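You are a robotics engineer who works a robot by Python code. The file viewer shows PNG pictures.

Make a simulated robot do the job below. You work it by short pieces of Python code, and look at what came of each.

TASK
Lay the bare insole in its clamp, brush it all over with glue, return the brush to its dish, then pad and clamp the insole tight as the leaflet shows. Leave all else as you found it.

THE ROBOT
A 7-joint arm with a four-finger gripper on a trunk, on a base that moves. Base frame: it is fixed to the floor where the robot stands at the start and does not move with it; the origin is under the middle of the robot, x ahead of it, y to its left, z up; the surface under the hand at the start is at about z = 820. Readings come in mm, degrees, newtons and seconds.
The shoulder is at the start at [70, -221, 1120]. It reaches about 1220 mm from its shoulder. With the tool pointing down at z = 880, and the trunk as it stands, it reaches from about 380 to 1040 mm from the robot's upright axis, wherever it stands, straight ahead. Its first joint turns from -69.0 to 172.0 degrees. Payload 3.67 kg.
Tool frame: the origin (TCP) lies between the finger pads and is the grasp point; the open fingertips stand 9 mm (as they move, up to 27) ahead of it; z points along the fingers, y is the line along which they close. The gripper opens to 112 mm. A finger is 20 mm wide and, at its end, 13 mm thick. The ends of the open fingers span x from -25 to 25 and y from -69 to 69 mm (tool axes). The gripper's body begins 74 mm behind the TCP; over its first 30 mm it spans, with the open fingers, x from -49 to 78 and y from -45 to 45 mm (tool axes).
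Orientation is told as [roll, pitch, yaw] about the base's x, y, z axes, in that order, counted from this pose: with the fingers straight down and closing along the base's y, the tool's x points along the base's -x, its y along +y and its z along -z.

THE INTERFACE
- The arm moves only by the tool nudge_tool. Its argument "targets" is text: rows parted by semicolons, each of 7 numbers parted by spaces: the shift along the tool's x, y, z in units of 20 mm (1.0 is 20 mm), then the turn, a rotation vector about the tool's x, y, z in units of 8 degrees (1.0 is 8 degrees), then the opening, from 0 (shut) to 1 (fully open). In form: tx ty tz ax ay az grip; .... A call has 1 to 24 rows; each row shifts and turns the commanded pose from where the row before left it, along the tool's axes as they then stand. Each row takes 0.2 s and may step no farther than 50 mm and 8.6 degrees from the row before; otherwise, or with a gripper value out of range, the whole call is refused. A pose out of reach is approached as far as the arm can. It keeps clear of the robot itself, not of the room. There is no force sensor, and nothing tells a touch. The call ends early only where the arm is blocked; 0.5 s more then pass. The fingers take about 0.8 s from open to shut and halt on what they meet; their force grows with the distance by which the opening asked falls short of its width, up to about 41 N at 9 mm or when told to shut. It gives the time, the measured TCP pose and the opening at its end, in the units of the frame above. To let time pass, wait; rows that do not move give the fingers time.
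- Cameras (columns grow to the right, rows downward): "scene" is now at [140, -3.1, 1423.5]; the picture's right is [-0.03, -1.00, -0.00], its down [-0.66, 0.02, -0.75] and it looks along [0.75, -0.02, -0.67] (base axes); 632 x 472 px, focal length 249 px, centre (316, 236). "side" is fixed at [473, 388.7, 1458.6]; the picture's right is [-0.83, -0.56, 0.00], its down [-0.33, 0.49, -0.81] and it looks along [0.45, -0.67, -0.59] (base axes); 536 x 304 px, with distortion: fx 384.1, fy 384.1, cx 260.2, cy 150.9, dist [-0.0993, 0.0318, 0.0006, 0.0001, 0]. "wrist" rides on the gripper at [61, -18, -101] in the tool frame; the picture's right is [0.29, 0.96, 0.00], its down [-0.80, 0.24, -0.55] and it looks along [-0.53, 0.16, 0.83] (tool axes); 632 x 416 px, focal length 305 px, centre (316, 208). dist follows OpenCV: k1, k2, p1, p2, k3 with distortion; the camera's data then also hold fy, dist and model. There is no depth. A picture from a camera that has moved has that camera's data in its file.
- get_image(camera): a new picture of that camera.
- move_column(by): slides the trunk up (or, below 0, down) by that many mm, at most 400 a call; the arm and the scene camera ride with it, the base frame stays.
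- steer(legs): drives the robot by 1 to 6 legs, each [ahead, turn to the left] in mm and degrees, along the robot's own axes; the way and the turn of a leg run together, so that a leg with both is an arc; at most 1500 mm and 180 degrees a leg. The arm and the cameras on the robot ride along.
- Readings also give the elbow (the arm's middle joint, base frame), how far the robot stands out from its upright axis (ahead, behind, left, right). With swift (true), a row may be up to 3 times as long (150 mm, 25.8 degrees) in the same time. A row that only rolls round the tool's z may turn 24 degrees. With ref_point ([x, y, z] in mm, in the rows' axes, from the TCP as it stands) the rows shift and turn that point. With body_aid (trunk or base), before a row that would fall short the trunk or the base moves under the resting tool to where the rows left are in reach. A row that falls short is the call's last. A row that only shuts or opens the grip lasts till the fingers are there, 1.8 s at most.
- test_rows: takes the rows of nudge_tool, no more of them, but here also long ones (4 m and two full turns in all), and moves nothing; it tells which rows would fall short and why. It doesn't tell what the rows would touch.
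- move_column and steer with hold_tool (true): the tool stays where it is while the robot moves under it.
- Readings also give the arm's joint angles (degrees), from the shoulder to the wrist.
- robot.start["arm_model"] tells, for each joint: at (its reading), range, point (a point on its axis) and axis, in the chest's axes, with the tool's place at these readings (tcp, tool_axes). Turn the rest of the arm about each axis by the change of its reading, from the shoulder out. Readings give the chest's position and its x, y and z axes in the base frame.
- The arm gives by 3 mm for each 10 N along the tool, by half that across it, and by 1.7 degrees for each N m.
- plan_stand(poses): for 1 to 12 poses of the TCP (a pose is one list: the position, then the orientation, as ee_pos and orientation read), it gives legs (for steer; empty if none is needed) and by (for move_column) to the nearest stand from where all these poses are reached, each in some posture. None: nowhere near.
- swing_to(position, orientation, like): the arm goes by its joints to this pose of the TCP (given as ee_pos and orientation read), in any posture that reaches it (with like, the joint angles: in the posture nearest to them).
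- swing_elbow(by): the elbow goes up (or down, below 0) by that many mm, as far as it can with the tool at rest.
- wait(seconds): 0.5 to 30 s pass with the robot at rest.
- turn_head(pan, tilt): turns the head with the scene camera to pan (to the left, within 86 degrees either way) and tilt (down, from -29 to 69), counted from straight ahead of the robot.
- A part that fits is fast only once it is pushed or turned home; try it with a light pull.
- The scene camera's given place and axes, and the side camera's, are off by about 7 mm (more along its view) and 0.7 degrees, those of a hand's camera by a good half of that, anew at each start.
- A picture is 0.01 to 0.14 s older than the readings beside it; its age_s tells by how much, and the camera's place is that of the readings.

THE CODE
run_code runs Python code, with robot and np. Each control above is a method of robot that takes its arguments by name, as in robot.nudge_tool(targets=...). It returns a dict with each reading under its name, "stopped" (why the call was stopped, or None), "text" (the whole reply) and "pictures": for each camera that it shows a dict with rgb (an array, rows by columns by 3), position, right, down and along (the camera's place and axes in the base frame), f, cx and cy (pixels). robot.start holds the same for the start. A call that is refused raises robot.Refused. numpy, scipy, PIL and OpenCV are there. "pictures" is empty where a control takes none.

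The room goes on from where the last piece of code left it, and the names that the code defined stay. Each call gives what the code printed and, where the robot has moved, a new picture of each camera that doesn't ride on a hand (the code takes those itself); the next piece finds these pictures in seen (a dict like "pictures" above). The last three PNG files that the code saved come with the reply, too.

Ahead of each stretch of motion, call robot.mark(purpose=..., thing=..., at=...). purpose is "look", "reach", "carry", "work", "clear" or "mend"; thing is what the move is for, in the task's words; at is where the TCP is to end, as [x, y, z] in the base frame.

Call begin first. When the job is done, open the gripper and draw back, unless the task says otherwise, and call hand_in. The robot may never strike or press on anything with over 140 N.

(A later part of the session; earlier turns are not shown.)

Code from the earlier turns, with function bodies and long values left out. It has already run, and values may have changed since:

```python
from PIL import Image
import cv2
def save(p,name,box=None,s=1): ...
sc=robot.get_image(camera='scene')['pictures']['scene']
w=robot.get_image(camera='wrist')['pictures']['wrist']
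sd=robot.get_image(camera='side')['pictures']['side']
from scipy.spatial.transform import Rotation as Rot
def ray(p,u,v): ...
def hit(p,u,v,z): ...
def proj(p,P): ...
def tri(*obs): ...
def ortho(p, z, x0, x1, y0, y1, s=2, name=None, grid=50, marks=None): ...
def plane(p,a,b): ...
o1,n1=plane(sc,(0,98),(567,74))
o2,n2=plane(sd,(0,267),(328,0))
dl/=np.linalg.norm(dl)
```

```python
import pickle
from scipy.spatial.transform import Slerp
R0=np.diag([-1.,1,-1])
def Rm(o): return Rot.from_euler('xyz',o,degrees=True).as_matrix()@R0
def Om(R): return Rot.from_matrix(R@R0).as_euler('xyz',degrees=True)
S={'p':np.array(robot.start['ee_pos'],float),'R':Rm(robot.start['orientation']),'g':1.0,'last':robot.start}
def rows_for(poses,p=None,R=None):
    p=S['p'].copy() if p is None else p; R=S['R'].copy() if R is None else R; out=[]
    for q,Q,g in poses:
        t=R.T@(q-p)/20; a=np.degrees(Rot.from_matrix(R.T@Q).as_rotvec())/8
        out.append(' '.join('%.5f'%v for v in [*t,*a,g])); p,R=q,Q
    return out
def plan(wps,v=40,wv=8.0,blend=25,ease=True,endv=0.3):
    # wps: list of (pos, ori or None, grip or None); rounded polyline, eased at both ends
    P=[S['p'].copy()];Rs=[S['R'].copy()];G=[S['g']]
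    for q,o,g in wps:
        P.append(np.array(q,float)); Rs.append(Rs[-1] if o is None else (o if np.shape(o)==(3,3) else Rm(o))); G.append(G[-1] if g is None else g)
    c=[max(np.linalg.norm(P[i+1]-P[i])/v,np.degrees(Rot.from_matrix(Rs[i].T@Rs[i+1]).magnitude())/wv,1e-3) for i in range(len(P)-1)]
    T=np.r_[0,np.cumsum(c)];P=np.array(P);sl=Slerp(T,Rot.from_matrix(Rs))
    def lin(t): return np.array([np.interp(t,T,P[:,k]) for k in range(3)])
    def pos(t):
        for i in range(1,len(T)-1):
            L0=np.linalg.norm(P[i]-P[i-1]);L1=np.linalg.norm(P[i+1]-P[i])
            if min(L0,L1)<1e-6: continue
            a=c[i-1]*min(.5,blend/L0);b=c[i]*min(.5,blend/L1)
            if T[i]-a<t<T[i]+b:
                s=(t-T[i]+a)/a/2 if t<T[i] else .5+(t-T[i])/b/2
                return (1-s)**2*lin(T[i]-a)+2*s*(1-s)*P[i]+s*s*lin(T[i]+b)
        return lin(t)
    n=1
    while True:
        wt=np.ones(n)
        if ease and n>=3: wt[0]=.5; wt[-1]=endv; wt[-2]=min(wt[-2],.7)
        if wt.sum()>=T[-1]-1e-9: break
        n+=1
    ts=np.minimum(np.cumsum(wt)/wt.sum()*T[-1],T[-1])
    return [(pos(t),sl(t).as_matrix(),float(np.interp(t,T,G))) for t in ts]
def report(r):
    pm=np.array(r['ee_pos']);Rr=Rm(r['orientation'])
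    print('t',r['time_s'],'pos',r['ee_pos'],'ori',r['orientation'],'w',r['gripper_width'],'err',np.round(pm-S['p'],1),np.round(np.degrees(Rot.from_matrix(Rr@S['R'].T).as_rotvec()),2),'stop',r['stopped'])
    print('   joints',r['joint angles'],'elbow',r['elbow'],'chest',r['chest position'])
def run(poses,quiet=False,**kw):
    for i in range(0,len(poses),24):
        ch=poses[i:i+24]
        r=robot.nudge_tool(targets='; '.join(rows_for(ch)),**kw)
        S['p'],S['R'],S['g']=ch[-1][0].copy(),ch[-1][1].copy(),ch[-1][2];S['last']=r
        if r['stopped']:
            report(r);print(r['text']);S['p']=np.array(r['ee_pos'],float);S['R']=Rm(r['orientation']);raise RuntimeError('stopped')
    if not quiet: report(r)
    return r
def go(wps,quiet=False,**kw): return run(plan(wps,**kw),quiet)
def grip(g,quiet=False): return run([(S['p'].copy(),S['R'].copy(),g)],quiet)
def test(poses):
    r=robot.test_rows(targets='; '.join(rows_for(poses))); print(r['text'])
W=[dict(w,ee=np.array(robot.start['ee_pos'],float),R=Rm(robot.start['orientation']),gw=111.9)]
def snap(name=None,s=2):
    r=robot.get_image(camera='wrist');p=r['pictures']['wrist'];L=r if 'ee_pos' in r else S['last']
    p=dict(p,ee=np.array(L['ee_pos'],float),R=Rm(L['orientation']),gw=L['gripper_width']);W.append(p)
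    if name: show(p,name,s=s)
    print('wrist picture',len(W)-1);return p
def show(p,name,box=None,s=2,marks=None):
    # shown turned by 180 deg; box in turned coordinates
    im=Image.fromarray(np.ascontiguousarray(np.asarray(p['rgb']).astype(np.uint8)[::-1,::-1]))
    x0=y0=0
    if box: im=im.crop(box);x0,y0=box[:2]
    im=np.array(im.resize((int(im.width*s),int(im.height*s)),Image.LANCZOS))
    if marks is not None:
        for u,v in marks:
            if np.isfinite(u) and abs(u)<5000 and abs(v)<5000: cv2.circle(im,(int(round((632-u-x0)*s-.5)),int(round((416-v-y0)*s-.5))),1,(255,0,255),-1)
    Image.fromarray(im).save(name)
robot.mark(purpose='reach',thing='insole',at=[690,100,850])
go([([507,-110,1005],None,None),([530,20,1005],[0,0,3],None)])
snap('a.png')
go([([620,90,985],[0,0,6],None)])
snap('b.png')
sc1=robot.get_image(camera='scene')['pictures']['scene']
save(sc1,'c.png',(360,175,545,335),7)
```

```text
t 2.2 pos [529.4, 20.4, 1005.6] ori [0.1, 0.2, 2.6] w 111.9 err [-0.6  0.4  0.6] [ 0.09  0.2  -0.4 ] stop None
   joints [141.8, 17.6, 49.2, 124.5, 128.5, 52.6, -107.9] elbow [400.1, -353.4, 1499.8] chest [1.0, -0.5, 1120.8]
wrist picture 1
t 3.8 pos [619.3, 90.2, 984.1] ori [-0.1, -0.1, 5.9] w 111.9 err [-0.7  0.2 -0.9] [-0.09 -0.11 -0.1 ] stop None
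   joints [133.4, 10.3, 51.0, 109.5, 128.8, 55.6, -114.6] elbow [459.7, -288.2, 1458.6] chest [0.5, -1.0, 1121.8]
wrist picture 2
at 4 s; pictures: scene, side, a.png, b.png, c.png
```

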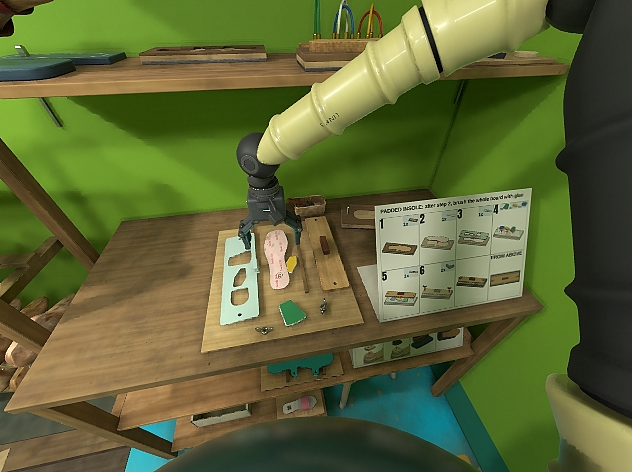

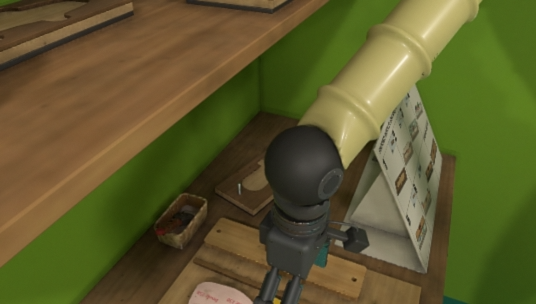

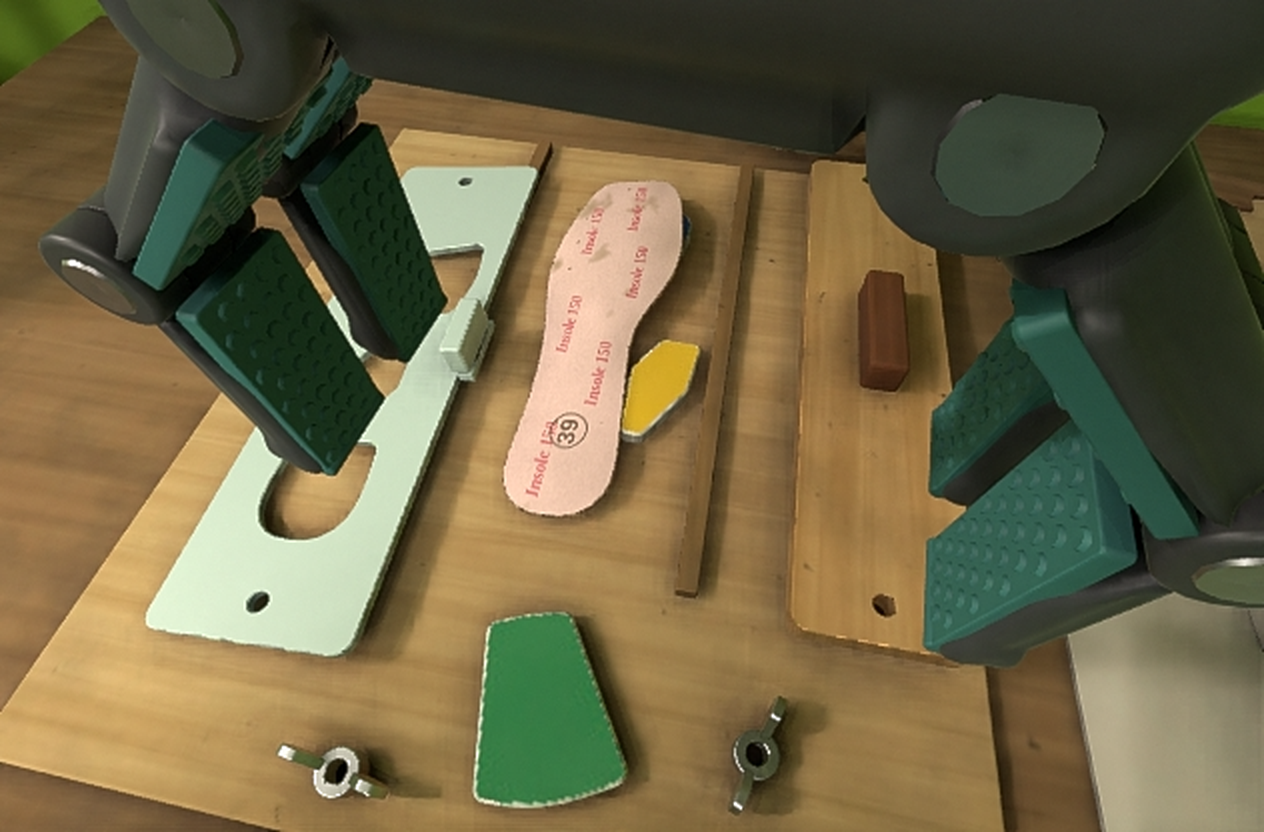

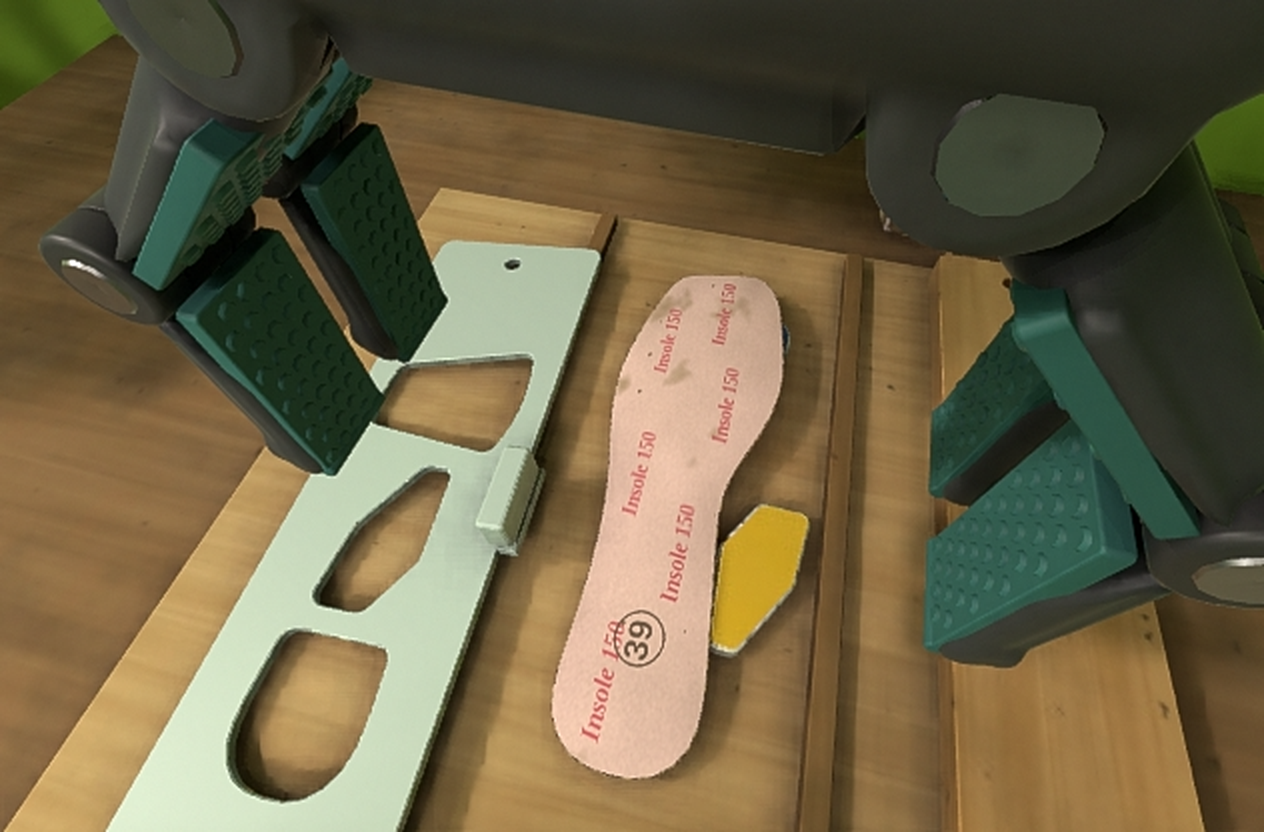

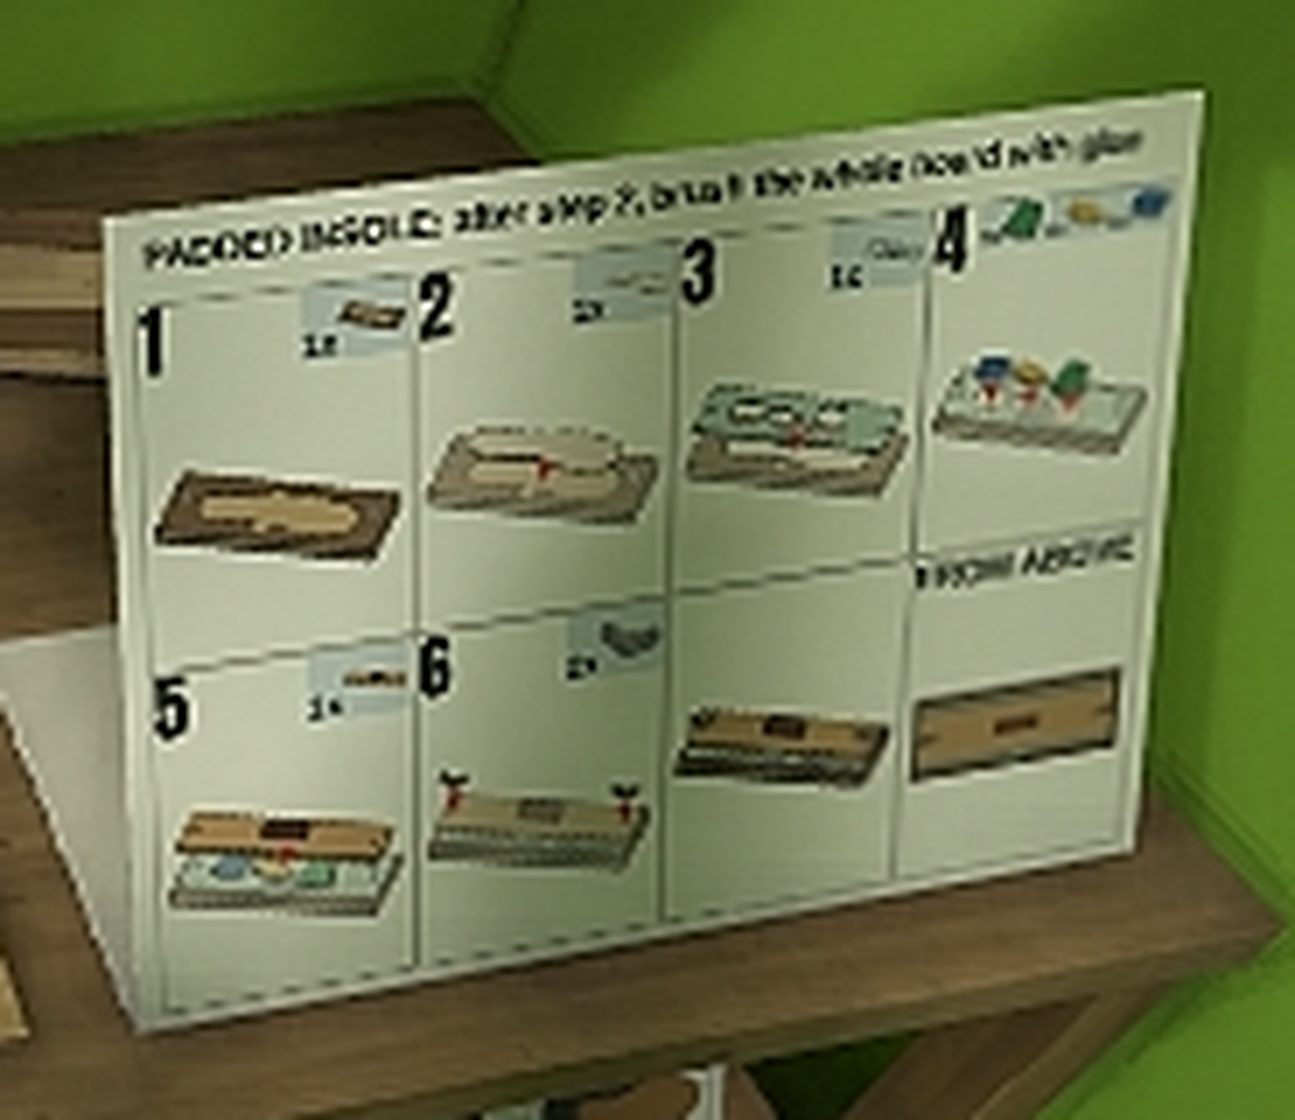

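```python
a=ortho(W[1],834,540,880,-20,290,3,'a.png');b=ortho(W[2],834,540,880,-20,290,3,'b.png')
def U(u,v,s=2,x0=0,y0=0): return (632-(u/s+x0),416-(v/s+y0))   # from turned, enlarged picture (pixel edge coords) 
print(W[2]['position'],W[2]['right'],W[2]['down'],W[2]['along'])
for p in W:
    Rc=np.array([p['right'],p['down'],p['along']]).T
    print(np.round(p['R'].T@(p['position']-p['ee']),2),np.round(p['R'].T@Rc,4).tolist())
show(W[2],'c.png',(260,120,440,400),4.5)
```

```text
[ 559.2   67.3 1085. ] [-3.854e-01  9.228e-01 -6.000e-04] [0.7686 0.3214 0.5532] [ 0.5107  0.2128 -0.8331]
[  61.5  -17.6 -100.2] [[0.2879, -0.7977, -0.53], [0.9577, 0.2398, 0.1593], [0.0, -0.5534, 0.8329]]
[ 61.24 -17.98 -99.92] [[0.2892, -0.7982, -0.5285], [0.9573, 0.2424, 0.1577], [0.0024, -0.5515, 0.8342]]
[  61.96  -16.78 -100.98] [[0.2885, -0.7985, -0.5284], [0.9575, 0.2397, 0.1606], [-0.0016, -0.5522, 0.8337]]
at 4 s; pictures: a.png, b.png, c.png
```

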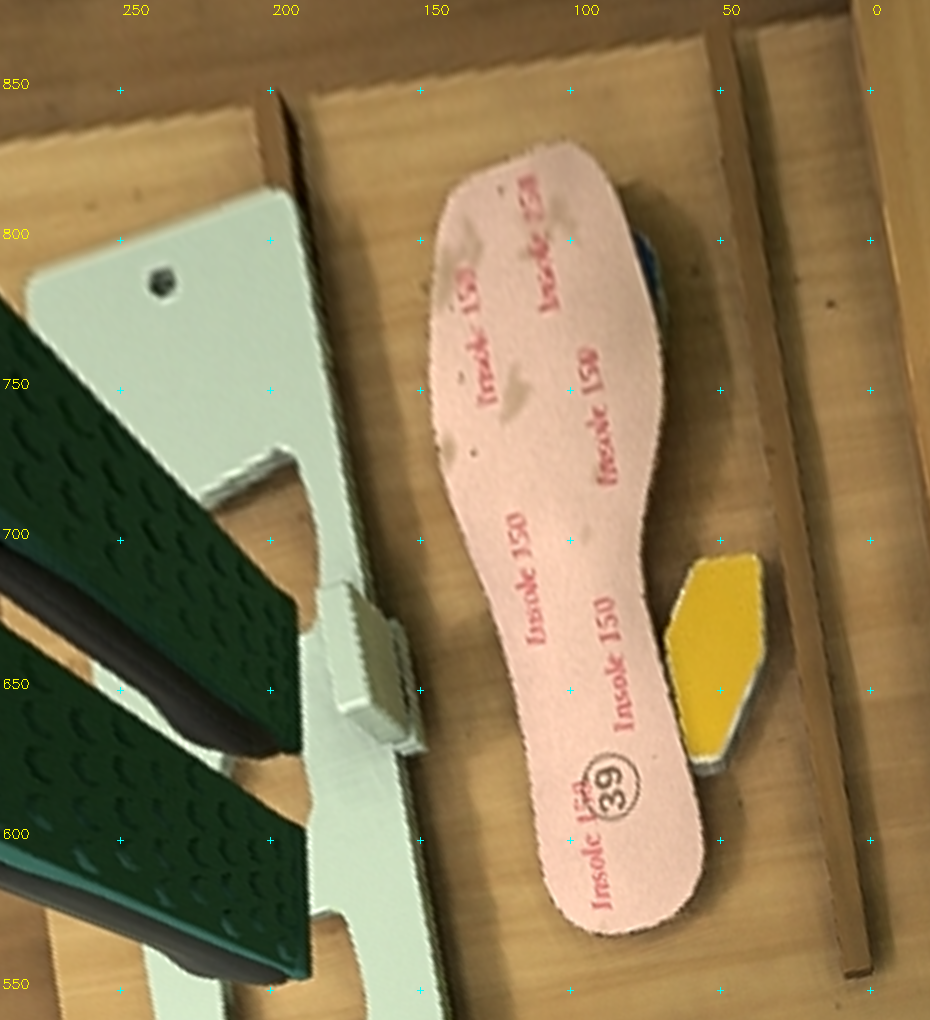

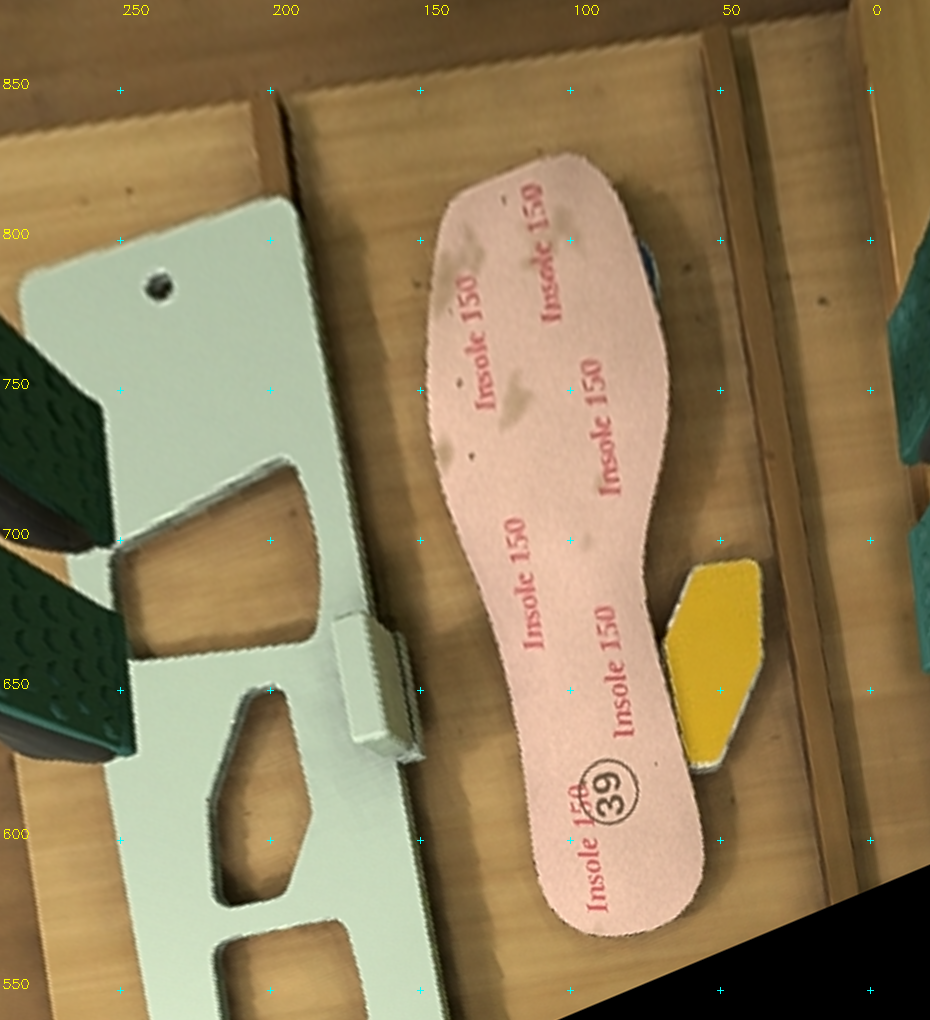

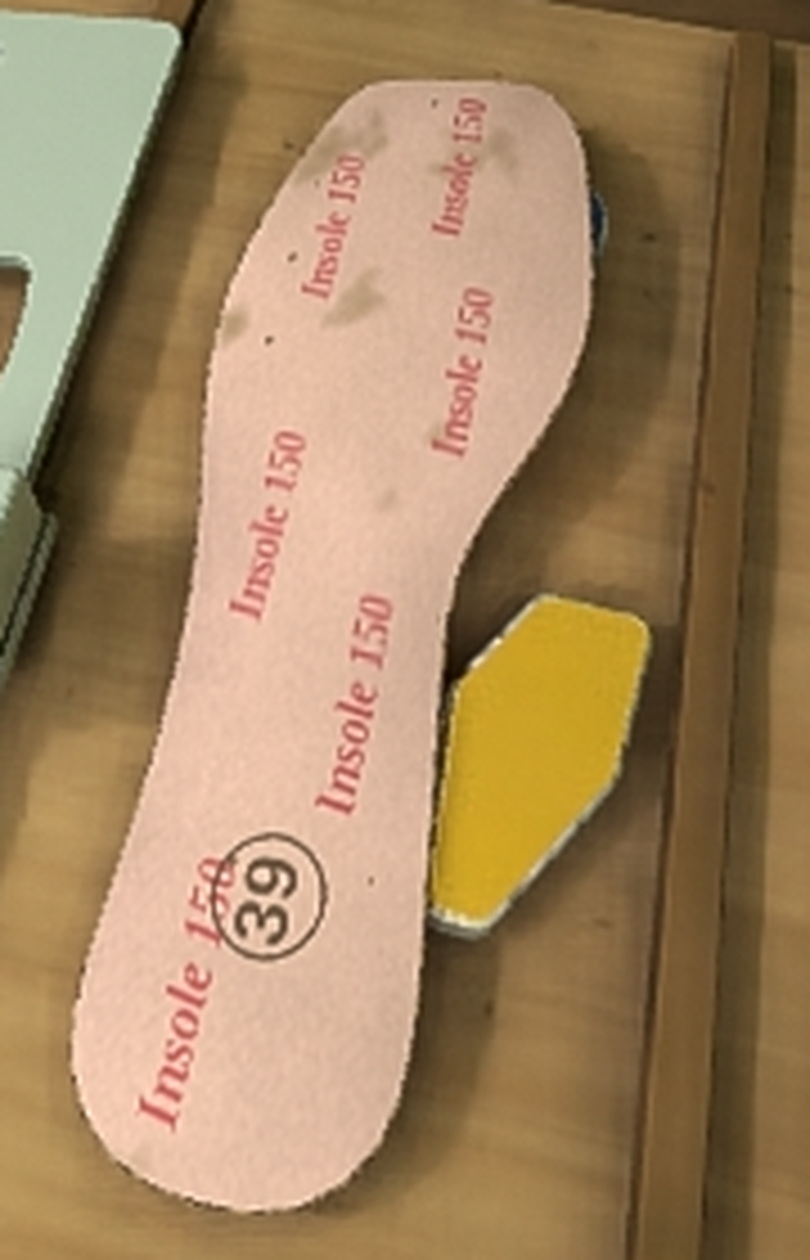

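```python
def handmask(p):
    m=np.zeros((416,632),np.uint8)
    return m
def match(p,q,z,x0,x1,y0,y1,s=2.5,win=11,srch=22,nmax=400,thr=0.85,qual=0.003):
    A=cv2.cvtColor(ortho(p,z,x0,x1,y0,y1,s,grid=0),cv2.COLOR_RGB2GRAY).astype(np.float32)
    B=cv2.cvtColor(ortho(q,z,x0,x1,y0,y1,s,grid=0),cv2.COLOR_RGB2GRAY).astype(np.float32)
    A=cv2.GaussianBlur(A,(0,0),1.2);B=cv2.GaussianBlur(B,(0,0),1.2)
    pts=cv2.goodFeaturesToTrack(A,nmax,qual,10,blockSize=9)
    out=[]
    for c,r in pts[:,0].astype(int):
        if min(c,r)<win+srch or r>=A.shape[0]-win-srch or c>=A.shape[1]-win-srch: continue
        T=A[r-win:r+win+1,c-win:c+win+1];Sx=B[r-win-srch:r+win+srch+1,c-win-srch:c+win+srch+1]
        if T.min()<3 or Sx.min()<3: continue
        M=cv2.matchTemplate(Sx,T,cv2.TM_CCOEFF_NORMED);i,j=np.unravel_index(M.argmax(),M.shape)
        if M[i,j]<thr or i in(0,2*srch) or j in(0,2*srch): continue
        H=np.array([[M[i-1,j]+M[i+1,j]-2*M[i,j],(M[i+1,j+1]+M[i-1,j-1]-M[i+1,j-1]-M[i-1,j+1])/4],[0,M[i,j-1]+M[i,j+1]-2*M[i,j]]]);H[1,0]=H[0,1]
        if np.linalg.eigvalsh(H).max()>-0.006: continue
        d=-np.linalg.solve(H,[(M[i+1,j]-M[i-1,j])/2,(M[i,j+1]-M[i,j-1])/2])
        if abs(d).max()>1: continue
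        P=np.array([x1-r/s,y1-c/s,z]);Q=np.array([x1-(r+i-srch+d[0])/s,y1-(c+j-srch+d[1])/s,z])
        out.append((proj(p,P),proj(q,Q)))
    return out
m12=match(W[1],W[2],834,540,880,-80,290)
im=ortho(W[2],834,540,880,-80,290,3,grid=0)
for a,b in m12:
    X,e=tri((W[1],*a),(W[2],*b))
    c,r=int((290-X[1])*3),int((880-X[0])*3)
    if e[0]<1.5:
        cv2.circle(im,(c,r),2,(255,0,0),-1);cv2.putText(im,'%.1f'%(X[2]-800),(c+3,r),0,0.4,(0,0,120),1)
print(len(m12),np.median([tri((W[1],*a),(W[2],*b))[1][0] for a,b in m12]))
Image.fromarray(im).save('a.png')
```

```text
106 0.7
at 4 s; pictures: a.png
```

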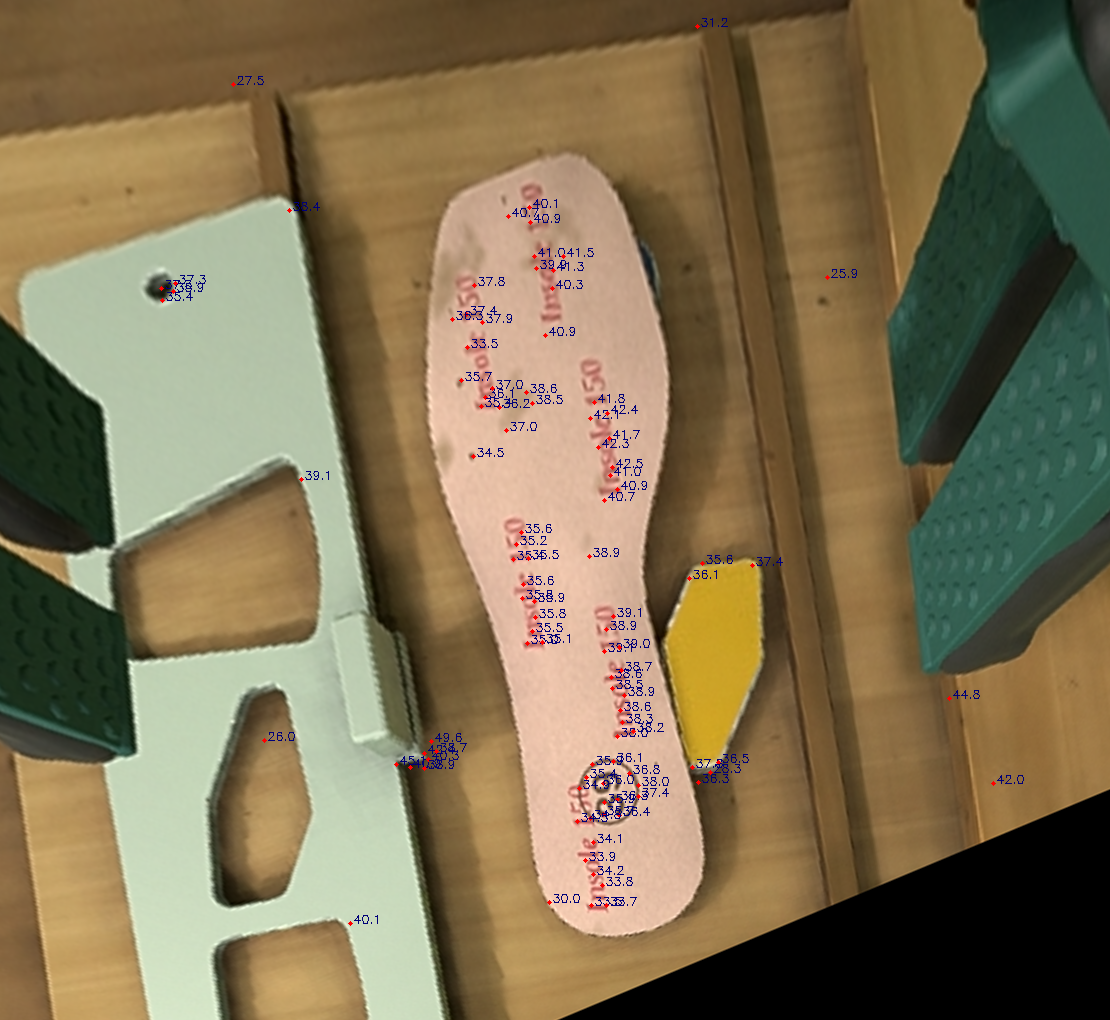

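```python
def toolcam(p):
    Rc=np.array([p['right'],p['down'],p['along']]).T
    return p['R'].T@(p['position']-p['ee']),p['R'].T@Rc
C0t=np.mean([toolcam(p)[0] for p in W],0);C0R=Rot.from_matrix([toolcam(p)[1] for p in W]).mean().as_matrix()
def camT(t,R): return dict(position=t,right=R[:,0],down=R[:,1],along=R[:,2],f=305.1,cx=316.,cy=208.)
ct=camT(C0t,C0R)
tips=np.array([[x,y,9] for y in (56,-56) for x in (-25,-5,5,25)])
print(proj(ct,tips))
show(W[1],'a.png',(130,130,240,250),9,marks=proj(ct,tips))
show(W[1],'b.png',(440,180,550,340),7,marks=proj(ct,tips))
```

```text
[[409.14508555 262.09290006]
 [429.03333645 230.96445182]
 [440.16586748 213.54017367]
 [465.3221383  174.16639075]
 [171.73757386 206.60552842]
 [173.68743392 165.98013577]
 [174.79694542 142.86343046]
 [177.35333436  89.6009904 ]]
at 4 s; pictures: a.png, b.png
```

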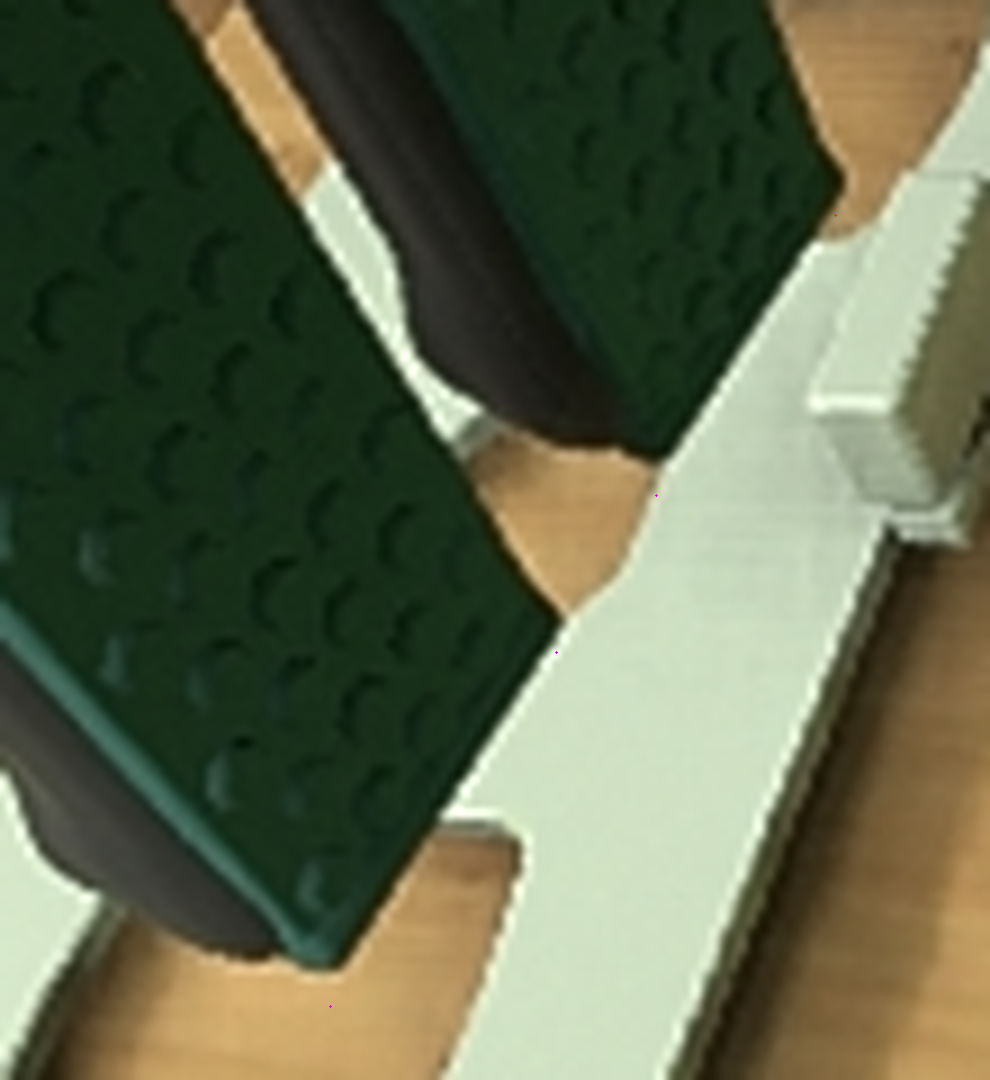

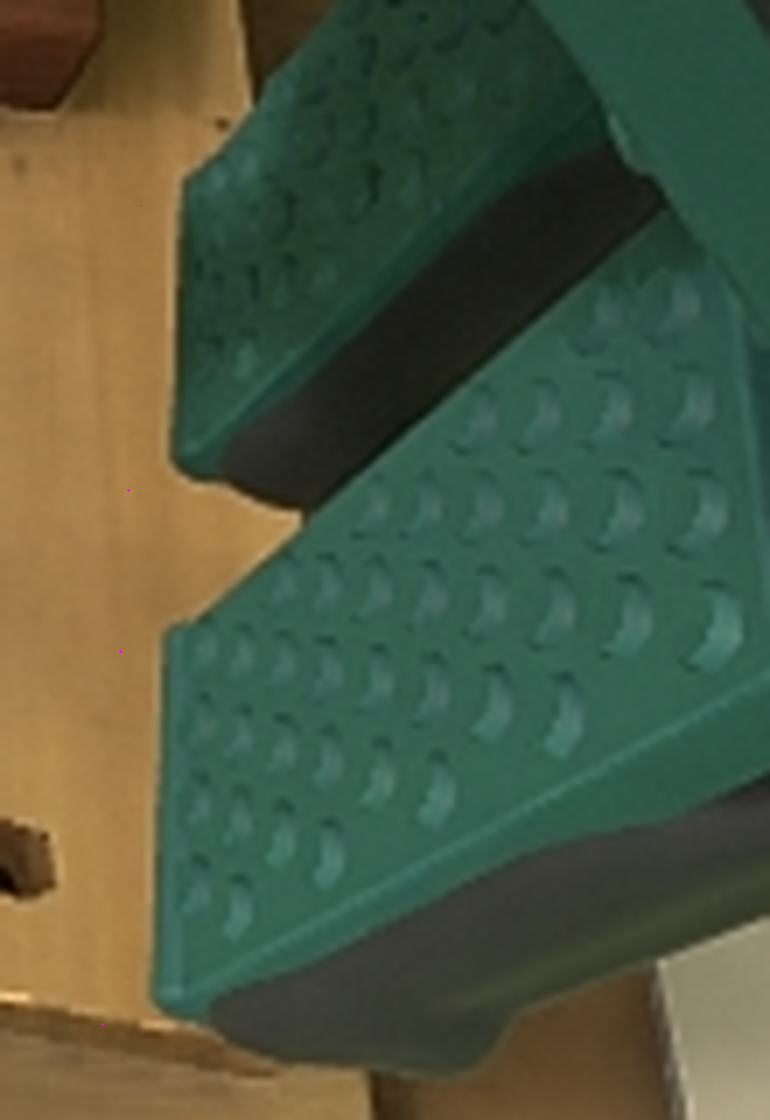

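```python
from scipy.optimize import least_squares
def ortho(p,z,x0,x1,y0,y1,s=2,name=None,grid=50,marks=None):
    xs=x1-np.arange(int((x1-x0)*s))/s; ys=y1-np.arange(int((y1-y0)*s))/s
    X,Y=np.meshgrid(xs,ys,indexing='ij')
    Z=z(X,Y) if callable(z) else np.full_like(X,z)
    uv=(proj(p,np.stack([X,Y,Z],-1))-0.5).astype(np.float32)
    im=np.ascontiguousarray(cv2.remap(np.asarray(p['rgb']).astype(np.uint8),uv[...,0],uv[...,1],cv2.INTER_CUBIC))
    if grid:
        for x in range(int(np.ceil(x0/grid)*grid),int(x1),grid):
            r=int(round((x1-x)*s)); cv2.putText(im,str(x),(2,r-2),0,0.45,(255,255,0),1)
            for y in range(int(np.ceil(y0/grid)*grid),int(y1),grid):
                c=int(round((y1-y)*s)); cv2.drawMarker(im,(c,r),(0,255,255),cv2.MARKER_CROSS,7,1)
        for y in range(int(np.ceil(y0/grid)*grid),int(y1),grid):
            c=int(round((y1-y)*s)); cv2.putText(im,str(y),(c+2,14),0,0.45,(255,255,0),1)
    if marks is not None:
        for m in marks: cv2.circle(im,(int(round((y1-m[1])*s)),int(round((x1-m[0])*s))),1,(255,0,255),-1)
    if name: Image.fromarray(im).save(name)
    return im
tipuv=np.array([U(*a,9,130,130) for a in [(847,182),(660,465),(565,617),(335,972)]]+[U(*a,7,440,180) for a in [(183,180),(170,472),(165,625),(152,1010)]])
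def f(x,free):
    c=camT(C0t+x[:3],C0R@Rot.from_rotvec(np.radians(x[3:6])).as_matrix())
    T=np.array([[xx,y,9] for y in (56+x[8],-56-x[8]) for xx in (-25+x[6],-5-x[7],5+x[7],25-x[6])])
    return np.r_[((proj(c,T)-tipuv)/0.4).ravel(),x[:3]/3,x[3:6]/free,x[6:8]/0.7,x[8]/0.4]
for fr in (0.01,0.3,3):
    r=least_squares(f,np.zeros(9),args=(fr,));print(np.round(r.x,2),np.round(r.fun[:16]*.4,1))
```

```text
[ 0.48  1.19  2.62 -0.    0.    0.    0.07 -0.28  0.1 ] [ 0.2  0.3 -0.2  0.  -0.1  0.4  0.1 -0.3  0.2 -0.2 -0.1 -0.  -0.  -0.3
  0.1  0.2]
[ 0.47  0.76  2.72 -0.06  0.16  0.04  0.08 -0.28  0.11] [ 0.2  0.1 -0.2 -0.1 -0.1  0.3  0.1 -0.3  0.2 -0.1 -0.2  0.1 -0.1 -0.2
  0.1  0.2]
[ 0.47  0.26  2.85 -0.14  0.34  0.06  0.08 -0.28  0.11] [ 0.2  0.  -0.2 -0.1 -0.1  0.3  0.2 -0.2  0.1 -0.  -0.2  0.1 -0.1 -0.2
  0.2  0.1]
at 4 s; pictures: none, as the robot has not moved
```

```python
r=robot.get_image(camera='wrist');print(r.keys());print(r['text']);print({k:v for k,v in r['pictures']['wrist'].items() if k!='rgb'})
r=robot.get_image(camera='wrist');print({k:v for k,v in r['pictures']['wrist'].items() if k!='rgb'})
print(S['last']['text'])
print(np.abs(r['pictures']['wrist']['rgb'].astype(float)-W[2]['rgb']).mean())
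```

```text
dict_keys(['stopped', 'text', 'taken', 'pictures'])
taken
{'position': array([ 559.2,   67.3, 1085. ]), 'right': array([-3.854e-01,  9.228e-01, -6.000e-04]), 'down': array([0.7686, 0.3214, 0.5532]), 'along': array([ 0.5107,  0.2128, -0.8331]), 'f': 305.1, 'cx': 316.0, 'cy': 208.0, 'age_s': 0.049}
{'position': array([ 559.2,   67.3, 1085. ]), 'right': array([-3.854e-01,  9.228e-01, -6.000e-04]), 'down': array([0.7686, 0.3214, 0.5532]), 'along': array([ 0.5107,  0.2128, -0.8331]), 'f': 305.1, 'cx': 316.0, 'cy': 208.0, 'age_s': 0.049}
time_s: 3.8
ee_pos: [619.3, 90.2, 984.1]
orientation: [-0.1, -0.1, 5.9]
gripper_width: 111.9
joint angles: [133.4, 10.3, 51.0, 109.5, 128.8, 55.6, -114.6]
elbow: [459.7, -288.2, 1458.6]
joints allow a turn about the tool's z of: [310.0, -70.0]
trunk travel left (down, up): [-568.0, 272.0]
robot x, y, heading: [-0.9, -2.9, -0.3]
stands out: [677.0, 280.0, 300.0, 371.0]
chest position: [0.5, -1.0, 1121.8]
chest axes: [[1.0, 0.0, 0.0002], [0.0, 1.0, 0.0002], [-0.0002, -0.0002, 1.0]]
head pan, tilt: [-1.5, 41.7]
0.8829253387698799
at 4 s; pictures: none, as the robot has not moved
```

```python
PAIRS={}   # (i,j): array n x 4
PAIRS[(1,2)]=np.array([np.r_[a,b] for a,b in match(W[1],W[2],834,540,880,-80,290)])
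m01=match(W[0],W[1],830,440,620,-150,120,srch=25);print(len(m01))
PAIRS[(0,1)]=np.array([np.r_[a,b] for a,b in m01])
CAL={'x':np.array([.47,.76,2.72,-.06,.16,.04]),'d':{}}
def rv(a): return Rot.from_rotvec(np.radians(a)).as_matrix()
def toolpose(p,mix=0.5):
    Rc=np.array([p['right'],p['down'],p['along']]).T;Rc=Rot.from_matrix(Rc).as_matrix()
    R1=Rc@C0R.T;t1=p['position']-R1@C0t
    R=R1@Rot.from_rotvec(Rot.from_matrix(R1.T@p['R']).as_rotvec()*mix).as_matrix()
    return t1*(1-mix)+p['ee']*mix,R
MIX=0.5
def TP(i,d=None):
    t,R=toolpose(W[i],MIX); d=CAL['d'].get(i,np.zeros(6)) if d is None else d
    return t+d[:3],rv(d[3:])@R
def CT(x=None):
    x=CAL['x'] if x is None else x
    return camT(C0t+x[:3],C0R@rv(x[3:6]))
def V(i,x=None,d=None):
    i=i%len(W);x=CAL['x'] if x is None else x
    t,R=TP(i,d);c=camT(t+R@(C0t+x[:3]),R@C0R@rv(x[3:6]));c['rgb']=W[i]['rgb'];return c
def VT(i):
    c=CT();c['rgb']=W[i]['rgb'];return c
def rays(c,uv):
    d=c['along']+np.outer((uv[:,0]-c['cx'])/c['f'],c['right'])+np.outer((uv[:,1]-c['cy'])/c['f'],c['down'])
    return d/np.linalg.norm(d,axis=1)[:,None]
def tri2(c1,c2,M):
    d1=rays(c1,M[:,:2]);d2=rays(c2,M[:,2:]);b=c2['position']-c1['position']
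    n=np.cross(d1,d2);nn=(n*n).sum(1)
    s=(np.cross(b,d2)*n).sum(1)/nn;t=(np.cross(b,d1)*n).sum(1)/nn
    X=(c1['position']+s[:,None]*d1+c2['position']+t[:,None]*d2)/2
    e=(n@b)/np.sqrt(nn)/np.hypot(s,t)*305
    return X,e
TRACKS={}  # name: {view: (u,v)}
def BA(sp=0.35,sa=0.07,verbose=True):
    ids=sorted({i for k in PAIRS for i in k}|{i for t in TRACKS.values() for i in t})
    base={i:toolpose(W[i],MIX) for i in ids}
    def f(z):
        x=z[:6];Rm_=C0R@rv(x[3:6]);cs={}
        for k,i in enumerate(ids):
            d=z[9+6*k:15+6*k];t,R=base[i];R=rv(d[3:])@R;cs[i]=camT(t+d[:3]+R@(C0t+x[:3]),R@Rm_)
        T=np.array([[xx,y,9] for y in (56+z[8],-56-z[8]) for xx in (-25+z[6],-5-z[7],5+z[7],25-z[6])])
        T[:,2]+=z[-1]
        res=[((proj(camT(C0t+x[:3],Rm_),T)-tipuv)/0.4).ravel(),x[:3]/3,x[3:6]/.35,z[6:8]/.7,[z[8]/.4,z[-1]/.5]]
        for k in range(len(ids)): res+= [z[9+6*k:12+6*k]/sp,z[12+6*k:15+6*k]/sa]
        for (i,j),M in PAIRS.items():
            e=tri2(cs[i],cs[j],M)[1]/0.35;res.append(np.sign(e)*np.sqrt(2*np.log1p(e*e/2))*min(1,np.sqrt(40/len(e))))
        for nm,t in TRACKS.items():
            X,_=tri(*[(cs[i],*uv) for i,uv in t.items()])
            e=np.concatenate([proj(cs[i],X)-uv for i,uv in t.items()])/0.4;res.append(np.sign(e)*np.sqrt(4*np.log1p(e*e/4)))
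        return np.concatenate(res)
    z0=np.r_[CAL['x'],0,0,0,np.concatenate([CAL['d'].get(i,np.zeros(6)) for i in ids]),0]
    r=least_squares(f,z0,diff_step=None,max_nfev=40);CAL['x']=r.x[:6]
    for k,i in enumerate(ids): CAL['d'][i]=r.x[9+6*k:15+6*k]
    sdv=np.sqrt(np.diag(np.linalg.inv(r.jac.T@r.jac)))
    print('mount',np.round(r.x[:6],2),'+-',np.round(sdv[:6],2),'tipdz',round(r.x[-1],2),'cost',round(r.cost,1))
    if verbose:
        for i in ids: print(i,np.round(CAL['d'][i],2))
        for (i,j),M in PAIRS.items(): print((i,j),len(M),'med px',np.round(np.median(abs(tri2(V(i),V(j),M)[1])),2))
for MIX in (0,1,0.5):
    print('mix',MIX);BA()
X,e=tri2(V(1),V(2),PAIRS[(1,2)])
sel=(abs(e)<0.7)&(X[:,1]>72)&(X[:,1]<146)&(X[:,0]>575)&(X[:,0]<820)
Xi=X[sel]
pl=least_squares(lambda c:c[0]+c[1]*(Xi[:,0]-690)+c[2]*(Xi[:,1]-100)-Xi[:,2],[835,0,0],loss='soft_l1',f_scale=.4).x
print('insole plane',pl,np.degrees(np.arctan(pl[1:])))
print(np.round(X[~sel&(abs(e)<0.7)],1))
print(np.round(tri2(V(0),V(1),PAIRS[(0,1)])[0],1))
zi=lambda x,y: pl[0]+pl[1]*(x-690)+pl[2]*(y-100)
ortho(V(2),zi,550,840,10,190,4,'a.png',grid=20);
```

```text
20
mix 0
mount [ 0.26  0.09  2.63 -0.04  0.43  0.05] +- [0.59 0.48 0.89 0.21 0.19 0.07] tipdz -0.07 cost 57.9
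0 [-0.15  0.01 -0.04 -0.01  0.02  0.02]
1 [-0.09  0.3   0.    0.03  0.01  0.04]
2 [ 0.24 -0.31  0.04 -0.03 -0.02  0.  ]
(1, 2) 105 med px 0.07
(0, 1) 20 med px 1.65
mix 1
mount [0.28 1.11 2.49 0.08 0.05 0.04] +- [0.59 0.5  0.89 0.21 0.19 0.07] tipdz -0.07 cost 58.0
0 [-0.08  0.01 -0.01  0.    0.01 -0.01]
1 [ 0.18 -0.21 -0.16 -0.04 -0.    0.03]
2 [-0.11  0.2   0.17  0.03  0.   -0.02]
(1, 2) 105 med px 0.07
(0, 1) 20 med px 1.51
mix 0.5
mount [0.27 0.59 2.56 0.02 0.24 0.05] +- [0.59 0.49 0.89 0.21 0.19 0.07] tipdz -0.07 cost 56.3
0 [-0.11  0.01 -0.02 -0.    0.02  0.  ]
1 [ 0.05  0.04 -0.08 -0.01  0.    0.03]
2 [ 0.06 -0.05  0.11 -0.   -0.01 -0.01]
(1, 2) 105 med px 0.06
(0, 1) 20 med px 1.59
insole plane [ 8.39303750e+02  6.27158701e-02 -1.35524681e-01] [ 3.58865453 -7.71796967]
[[622.6 154.6 840.9]
 [622.9  61.3 837.6]
 [774.5 234.8 838.3]
 [625.5 148.6 840.3]
 [571.3 174.6 839.5]
 [627.4 150.3 842.5]
 [777.2 231.2 839. ]
 [717.1 189.6 840.7]
 [778.6 235.2 840.4]
 [779.7 230.5 840.4]
 [688.8  41.6 838. ]
 [624.3  52.6 836.4]
 [783.1  17.4 827.3]
 [617.9  59.2 836.3]
 [802.5 192.4 842.3]
 [689.9  58.2 836.3]
 [622.4 150.3 839. ]
 [618.9 155.8 840.7]
 [631.4 147.6 849.5]
 [623.9 159.2 844.8]
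 [618.  -38.5 841.1]]
[[542.9 -80.6 826.7]
 [557.3  17.5 822.8]
 [479.8  10.  837.2]
 [576.1  89.2 834.6]
 [586.8 -82.7 828.4]
 [471.8  20.7 833.6]
 [510.9  37.7 835.1]
 [516.3  42.4 835.2]
 [493.9  25.3 828.7]
 [516.5  87.2 832.7]
 [511.1  40.6 829.3]
 [550.6   7.8 831.3]
 [495.4  25.1 831.6]
 [545.   13.6 828.5]
 [520.9  46.8 835.5]
 [577.  -82.1 827.8]
 [573.   95.2 832.5]
 [554.1  -2.7 828.7]
 [504.8 -48.5 832.7]
 [527.4 -44.2 825.6]]
at 4 s; pictures: a.png
```

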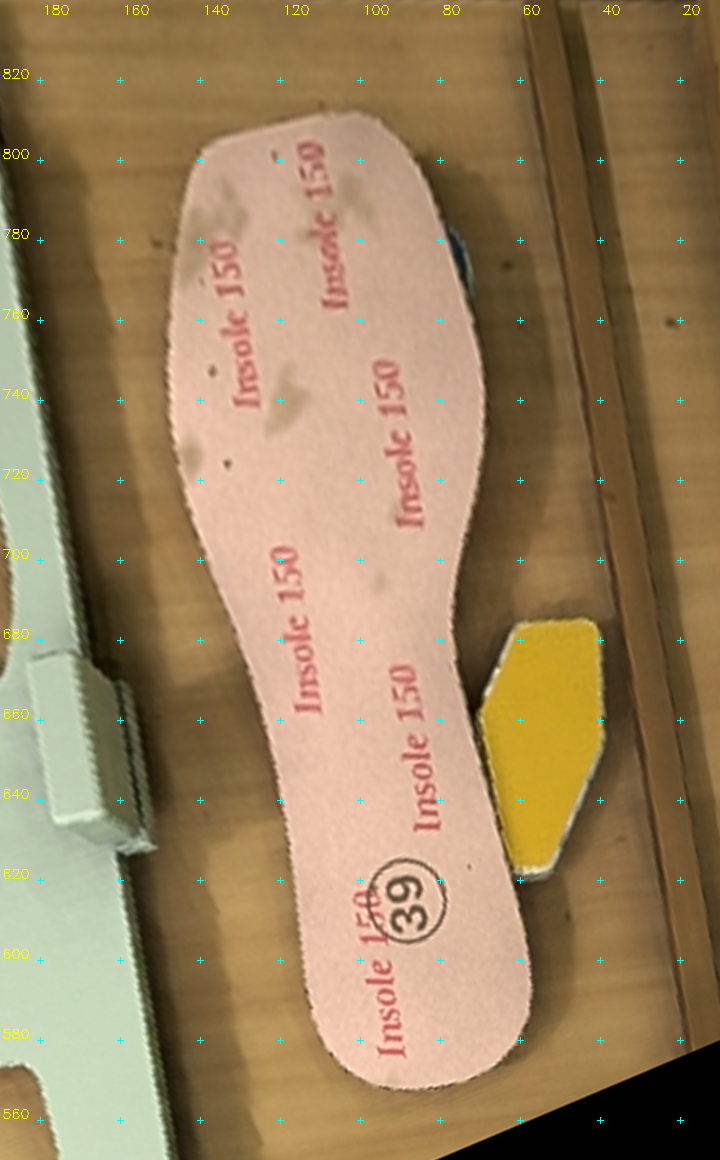

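```python
del PAIRS[(0,1)]
BA()
def fitplane(Xi,x0=690,y0=100):
    return least_squares(lambda c:c[0]+c[1]*(Xi[:,0]-x0)+c[2]*(Xi[:,1]-y0)-Xi[:,2],[np.median(Xi[:,2]),0,0],loss='soft_l1',f_scale=.4).x
X,e=tri2(V(1),V(2),PAIRS[(1,2)]);pl=fitplane(X[sel]);print(pl)
s=5
im=ortho(V(2),zi,550,840,10,190,s,grid=0).astype(float)
im=cv2.GaussianBlur(im,(0,0),1.5)
m=((im[...,2]>112)&(im[...,0]>im[...,1]+10)&(im[...,0]>160)).astype(np.uint8)
m=cv2.morphologyEx(m,cv2.MORPH_OPEN,np.ones((7,7),np.uint8))
cn=max(cv2.findContours(m,cv2.RETR_EXTERNAL,cv2.CHAIN_APPROX_NONE)[0],key=cv2.contourArea)[:,0]
from scipy.ndimage import gaussian_filter1d
cn=gaussian_filter1d(cn.astype(float),6,axis=0,mode='wrap')[::5]
OUT=np.c_[840-cn[:,1]/s,190-cn[:,0]/s];OUT=np.c_[OUT,zi(OUT[:,0],OUT[:,1])]
ortho(V(2),zi,550,840,10,190,4,'a.png',grid=20,marks=OUT)
nI=np.array([-pl[1],-pl[2],1]);nI/=np.linalg.norm(nI)
def frame(n,yaw):
    ex=np.array([np.cos(np.radians(yaw)),np.sin(np.radians(yaw)),0]);ex[2]=-(ex@n)/n[2];ex/=np.linalg.norm(ex)
    return np.array([ex,np.cross(n,ex),n]).T
for xc in (645,650,655,660,665,670):
  for yaw in (12,14,16):
    F=frame(nI,yaw);c=np.array([xc,96+(xc-655)*.25,0]);c[2]=zi(*c[:2]);q=(OUT-c)@F
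    o=[]
    for lo,hi in ((-25,-5),(5,25)):
        k=q[(q[:,0]>lo)&(q[:,0]<hi)];o+=[k[:,1].max(),k[:,1].min()]
    print(xc,yaw,np.round(o,1))
```

```text
mount [0.31 0.71 2.56 0.02 0.19 0.05] +- [0.59 0.54 0.89 0.21 0.21 0.07] tipdz -0.07 cost 9.9
1 [-0.06  0.05 -0.09 -0.    0.02  0.02]
2 [ 0.06 -0.05  0.09 -0.   -0.01 -0.01]
(1, 2) 105 med px 0.06
[ 8.38887740e+02  6.15298662e-02 -1.36380829e-01]
645 12 [ 28.5 -25.   27.1 -23.6]
645 14 [ 29.5 -24.3  26.6 -24.1]
645 16 [ 30.5 -23.9  26.5 -25.2]
650 12 [ 27.8 -25.1  27.5 -24. ]
650 14 [ 28.8 -24.3  26.5 -25. ]
650 16 [ 29.8 -23.8  26.1 -25.9]
655 12 [ 27.3 -25.1  27.7 -24.6]
655 14 [ 28.2 -24.3  26.7 -25.7]
655 16 [ 29.2 -23.7  26.1 -26.9]
660 12 [ 26.6 -25.   28.4 -26. ]
660 14 [ 27.6 -24.1  27.3 -27.2]
660 16 [ 28.6 -23.6  26.4 -28.4]
665 12 [ 26.2 -24.9  28.7 -28.2]
665 14 [ 27.1 -24.   27.6 -29.4]
665 16 [ 28.1 -23.8  26.8 -30.7]
670 12 [ 26.1 -24.9  29.5 -30.3]
670 14 [ 26.8 -24.   28.4 -31.6]
670 16 [ 27.7 -23.7  27.4 -33.4]
at 4 s; pictures: a.png
```

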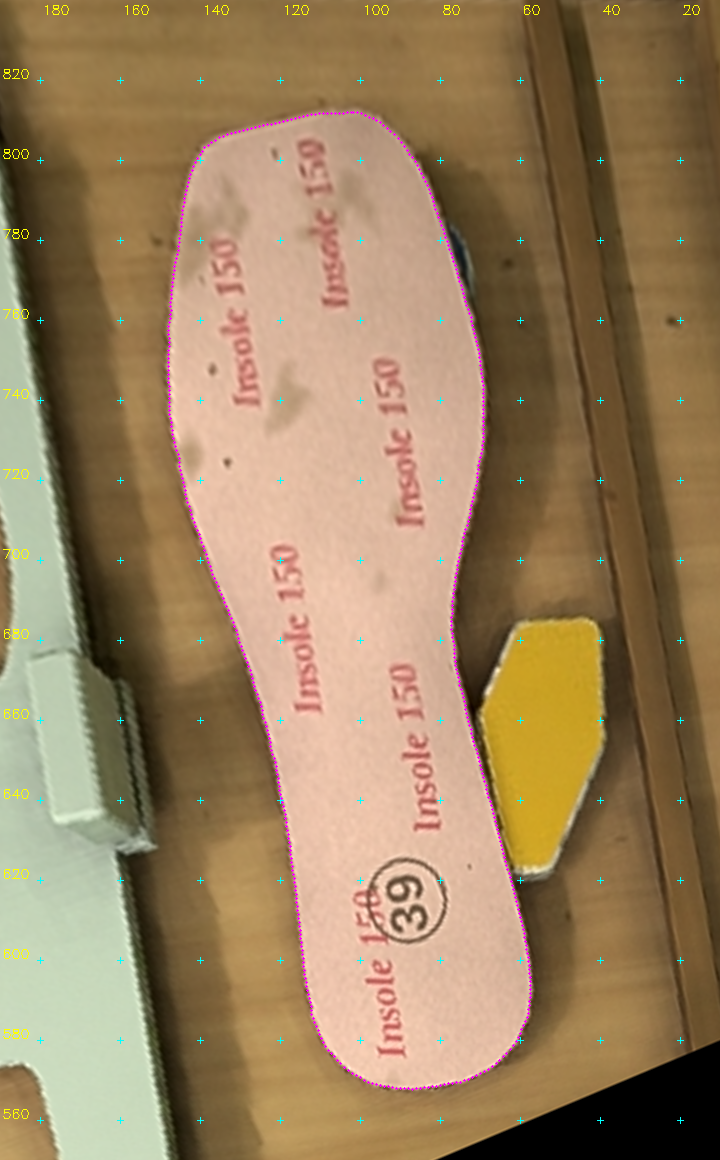

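```python
FI=frame(nI,11.8);cI=np.array([655,97.3,zi(655,97.3)]);RI=FI@R0
print(Om(RI),cI)
robot.mark(purpose='reach',thing='insole',at=list(np.round(cI+nI*22.5)))
go([(cI+nI*85,RI,66/112),(cI+nI*46,RI,66/112)],v=30)
snap('a.png')
```

```text
[-8.30677728 -1.85231357 11.8       ] [655.          97.3        837.10242326]
t 5.4 pos [651.8, 105.1, 881.7] ori [-8.0, -1.9, 11.6] w 66.2 err [-0.4  1.6 -0.9] [ 0.31  0.02 -0.19] stop None
   joints [127.3, 1.1, 45.3, 104.7, 120.9, 52.9, -114.6] elbow [500.8, -203.8, 1415.2] chest [-0.2, 0.9, 1119.5]
wrist picture 3
at 5 s; pictures: scene, side, a.png
```

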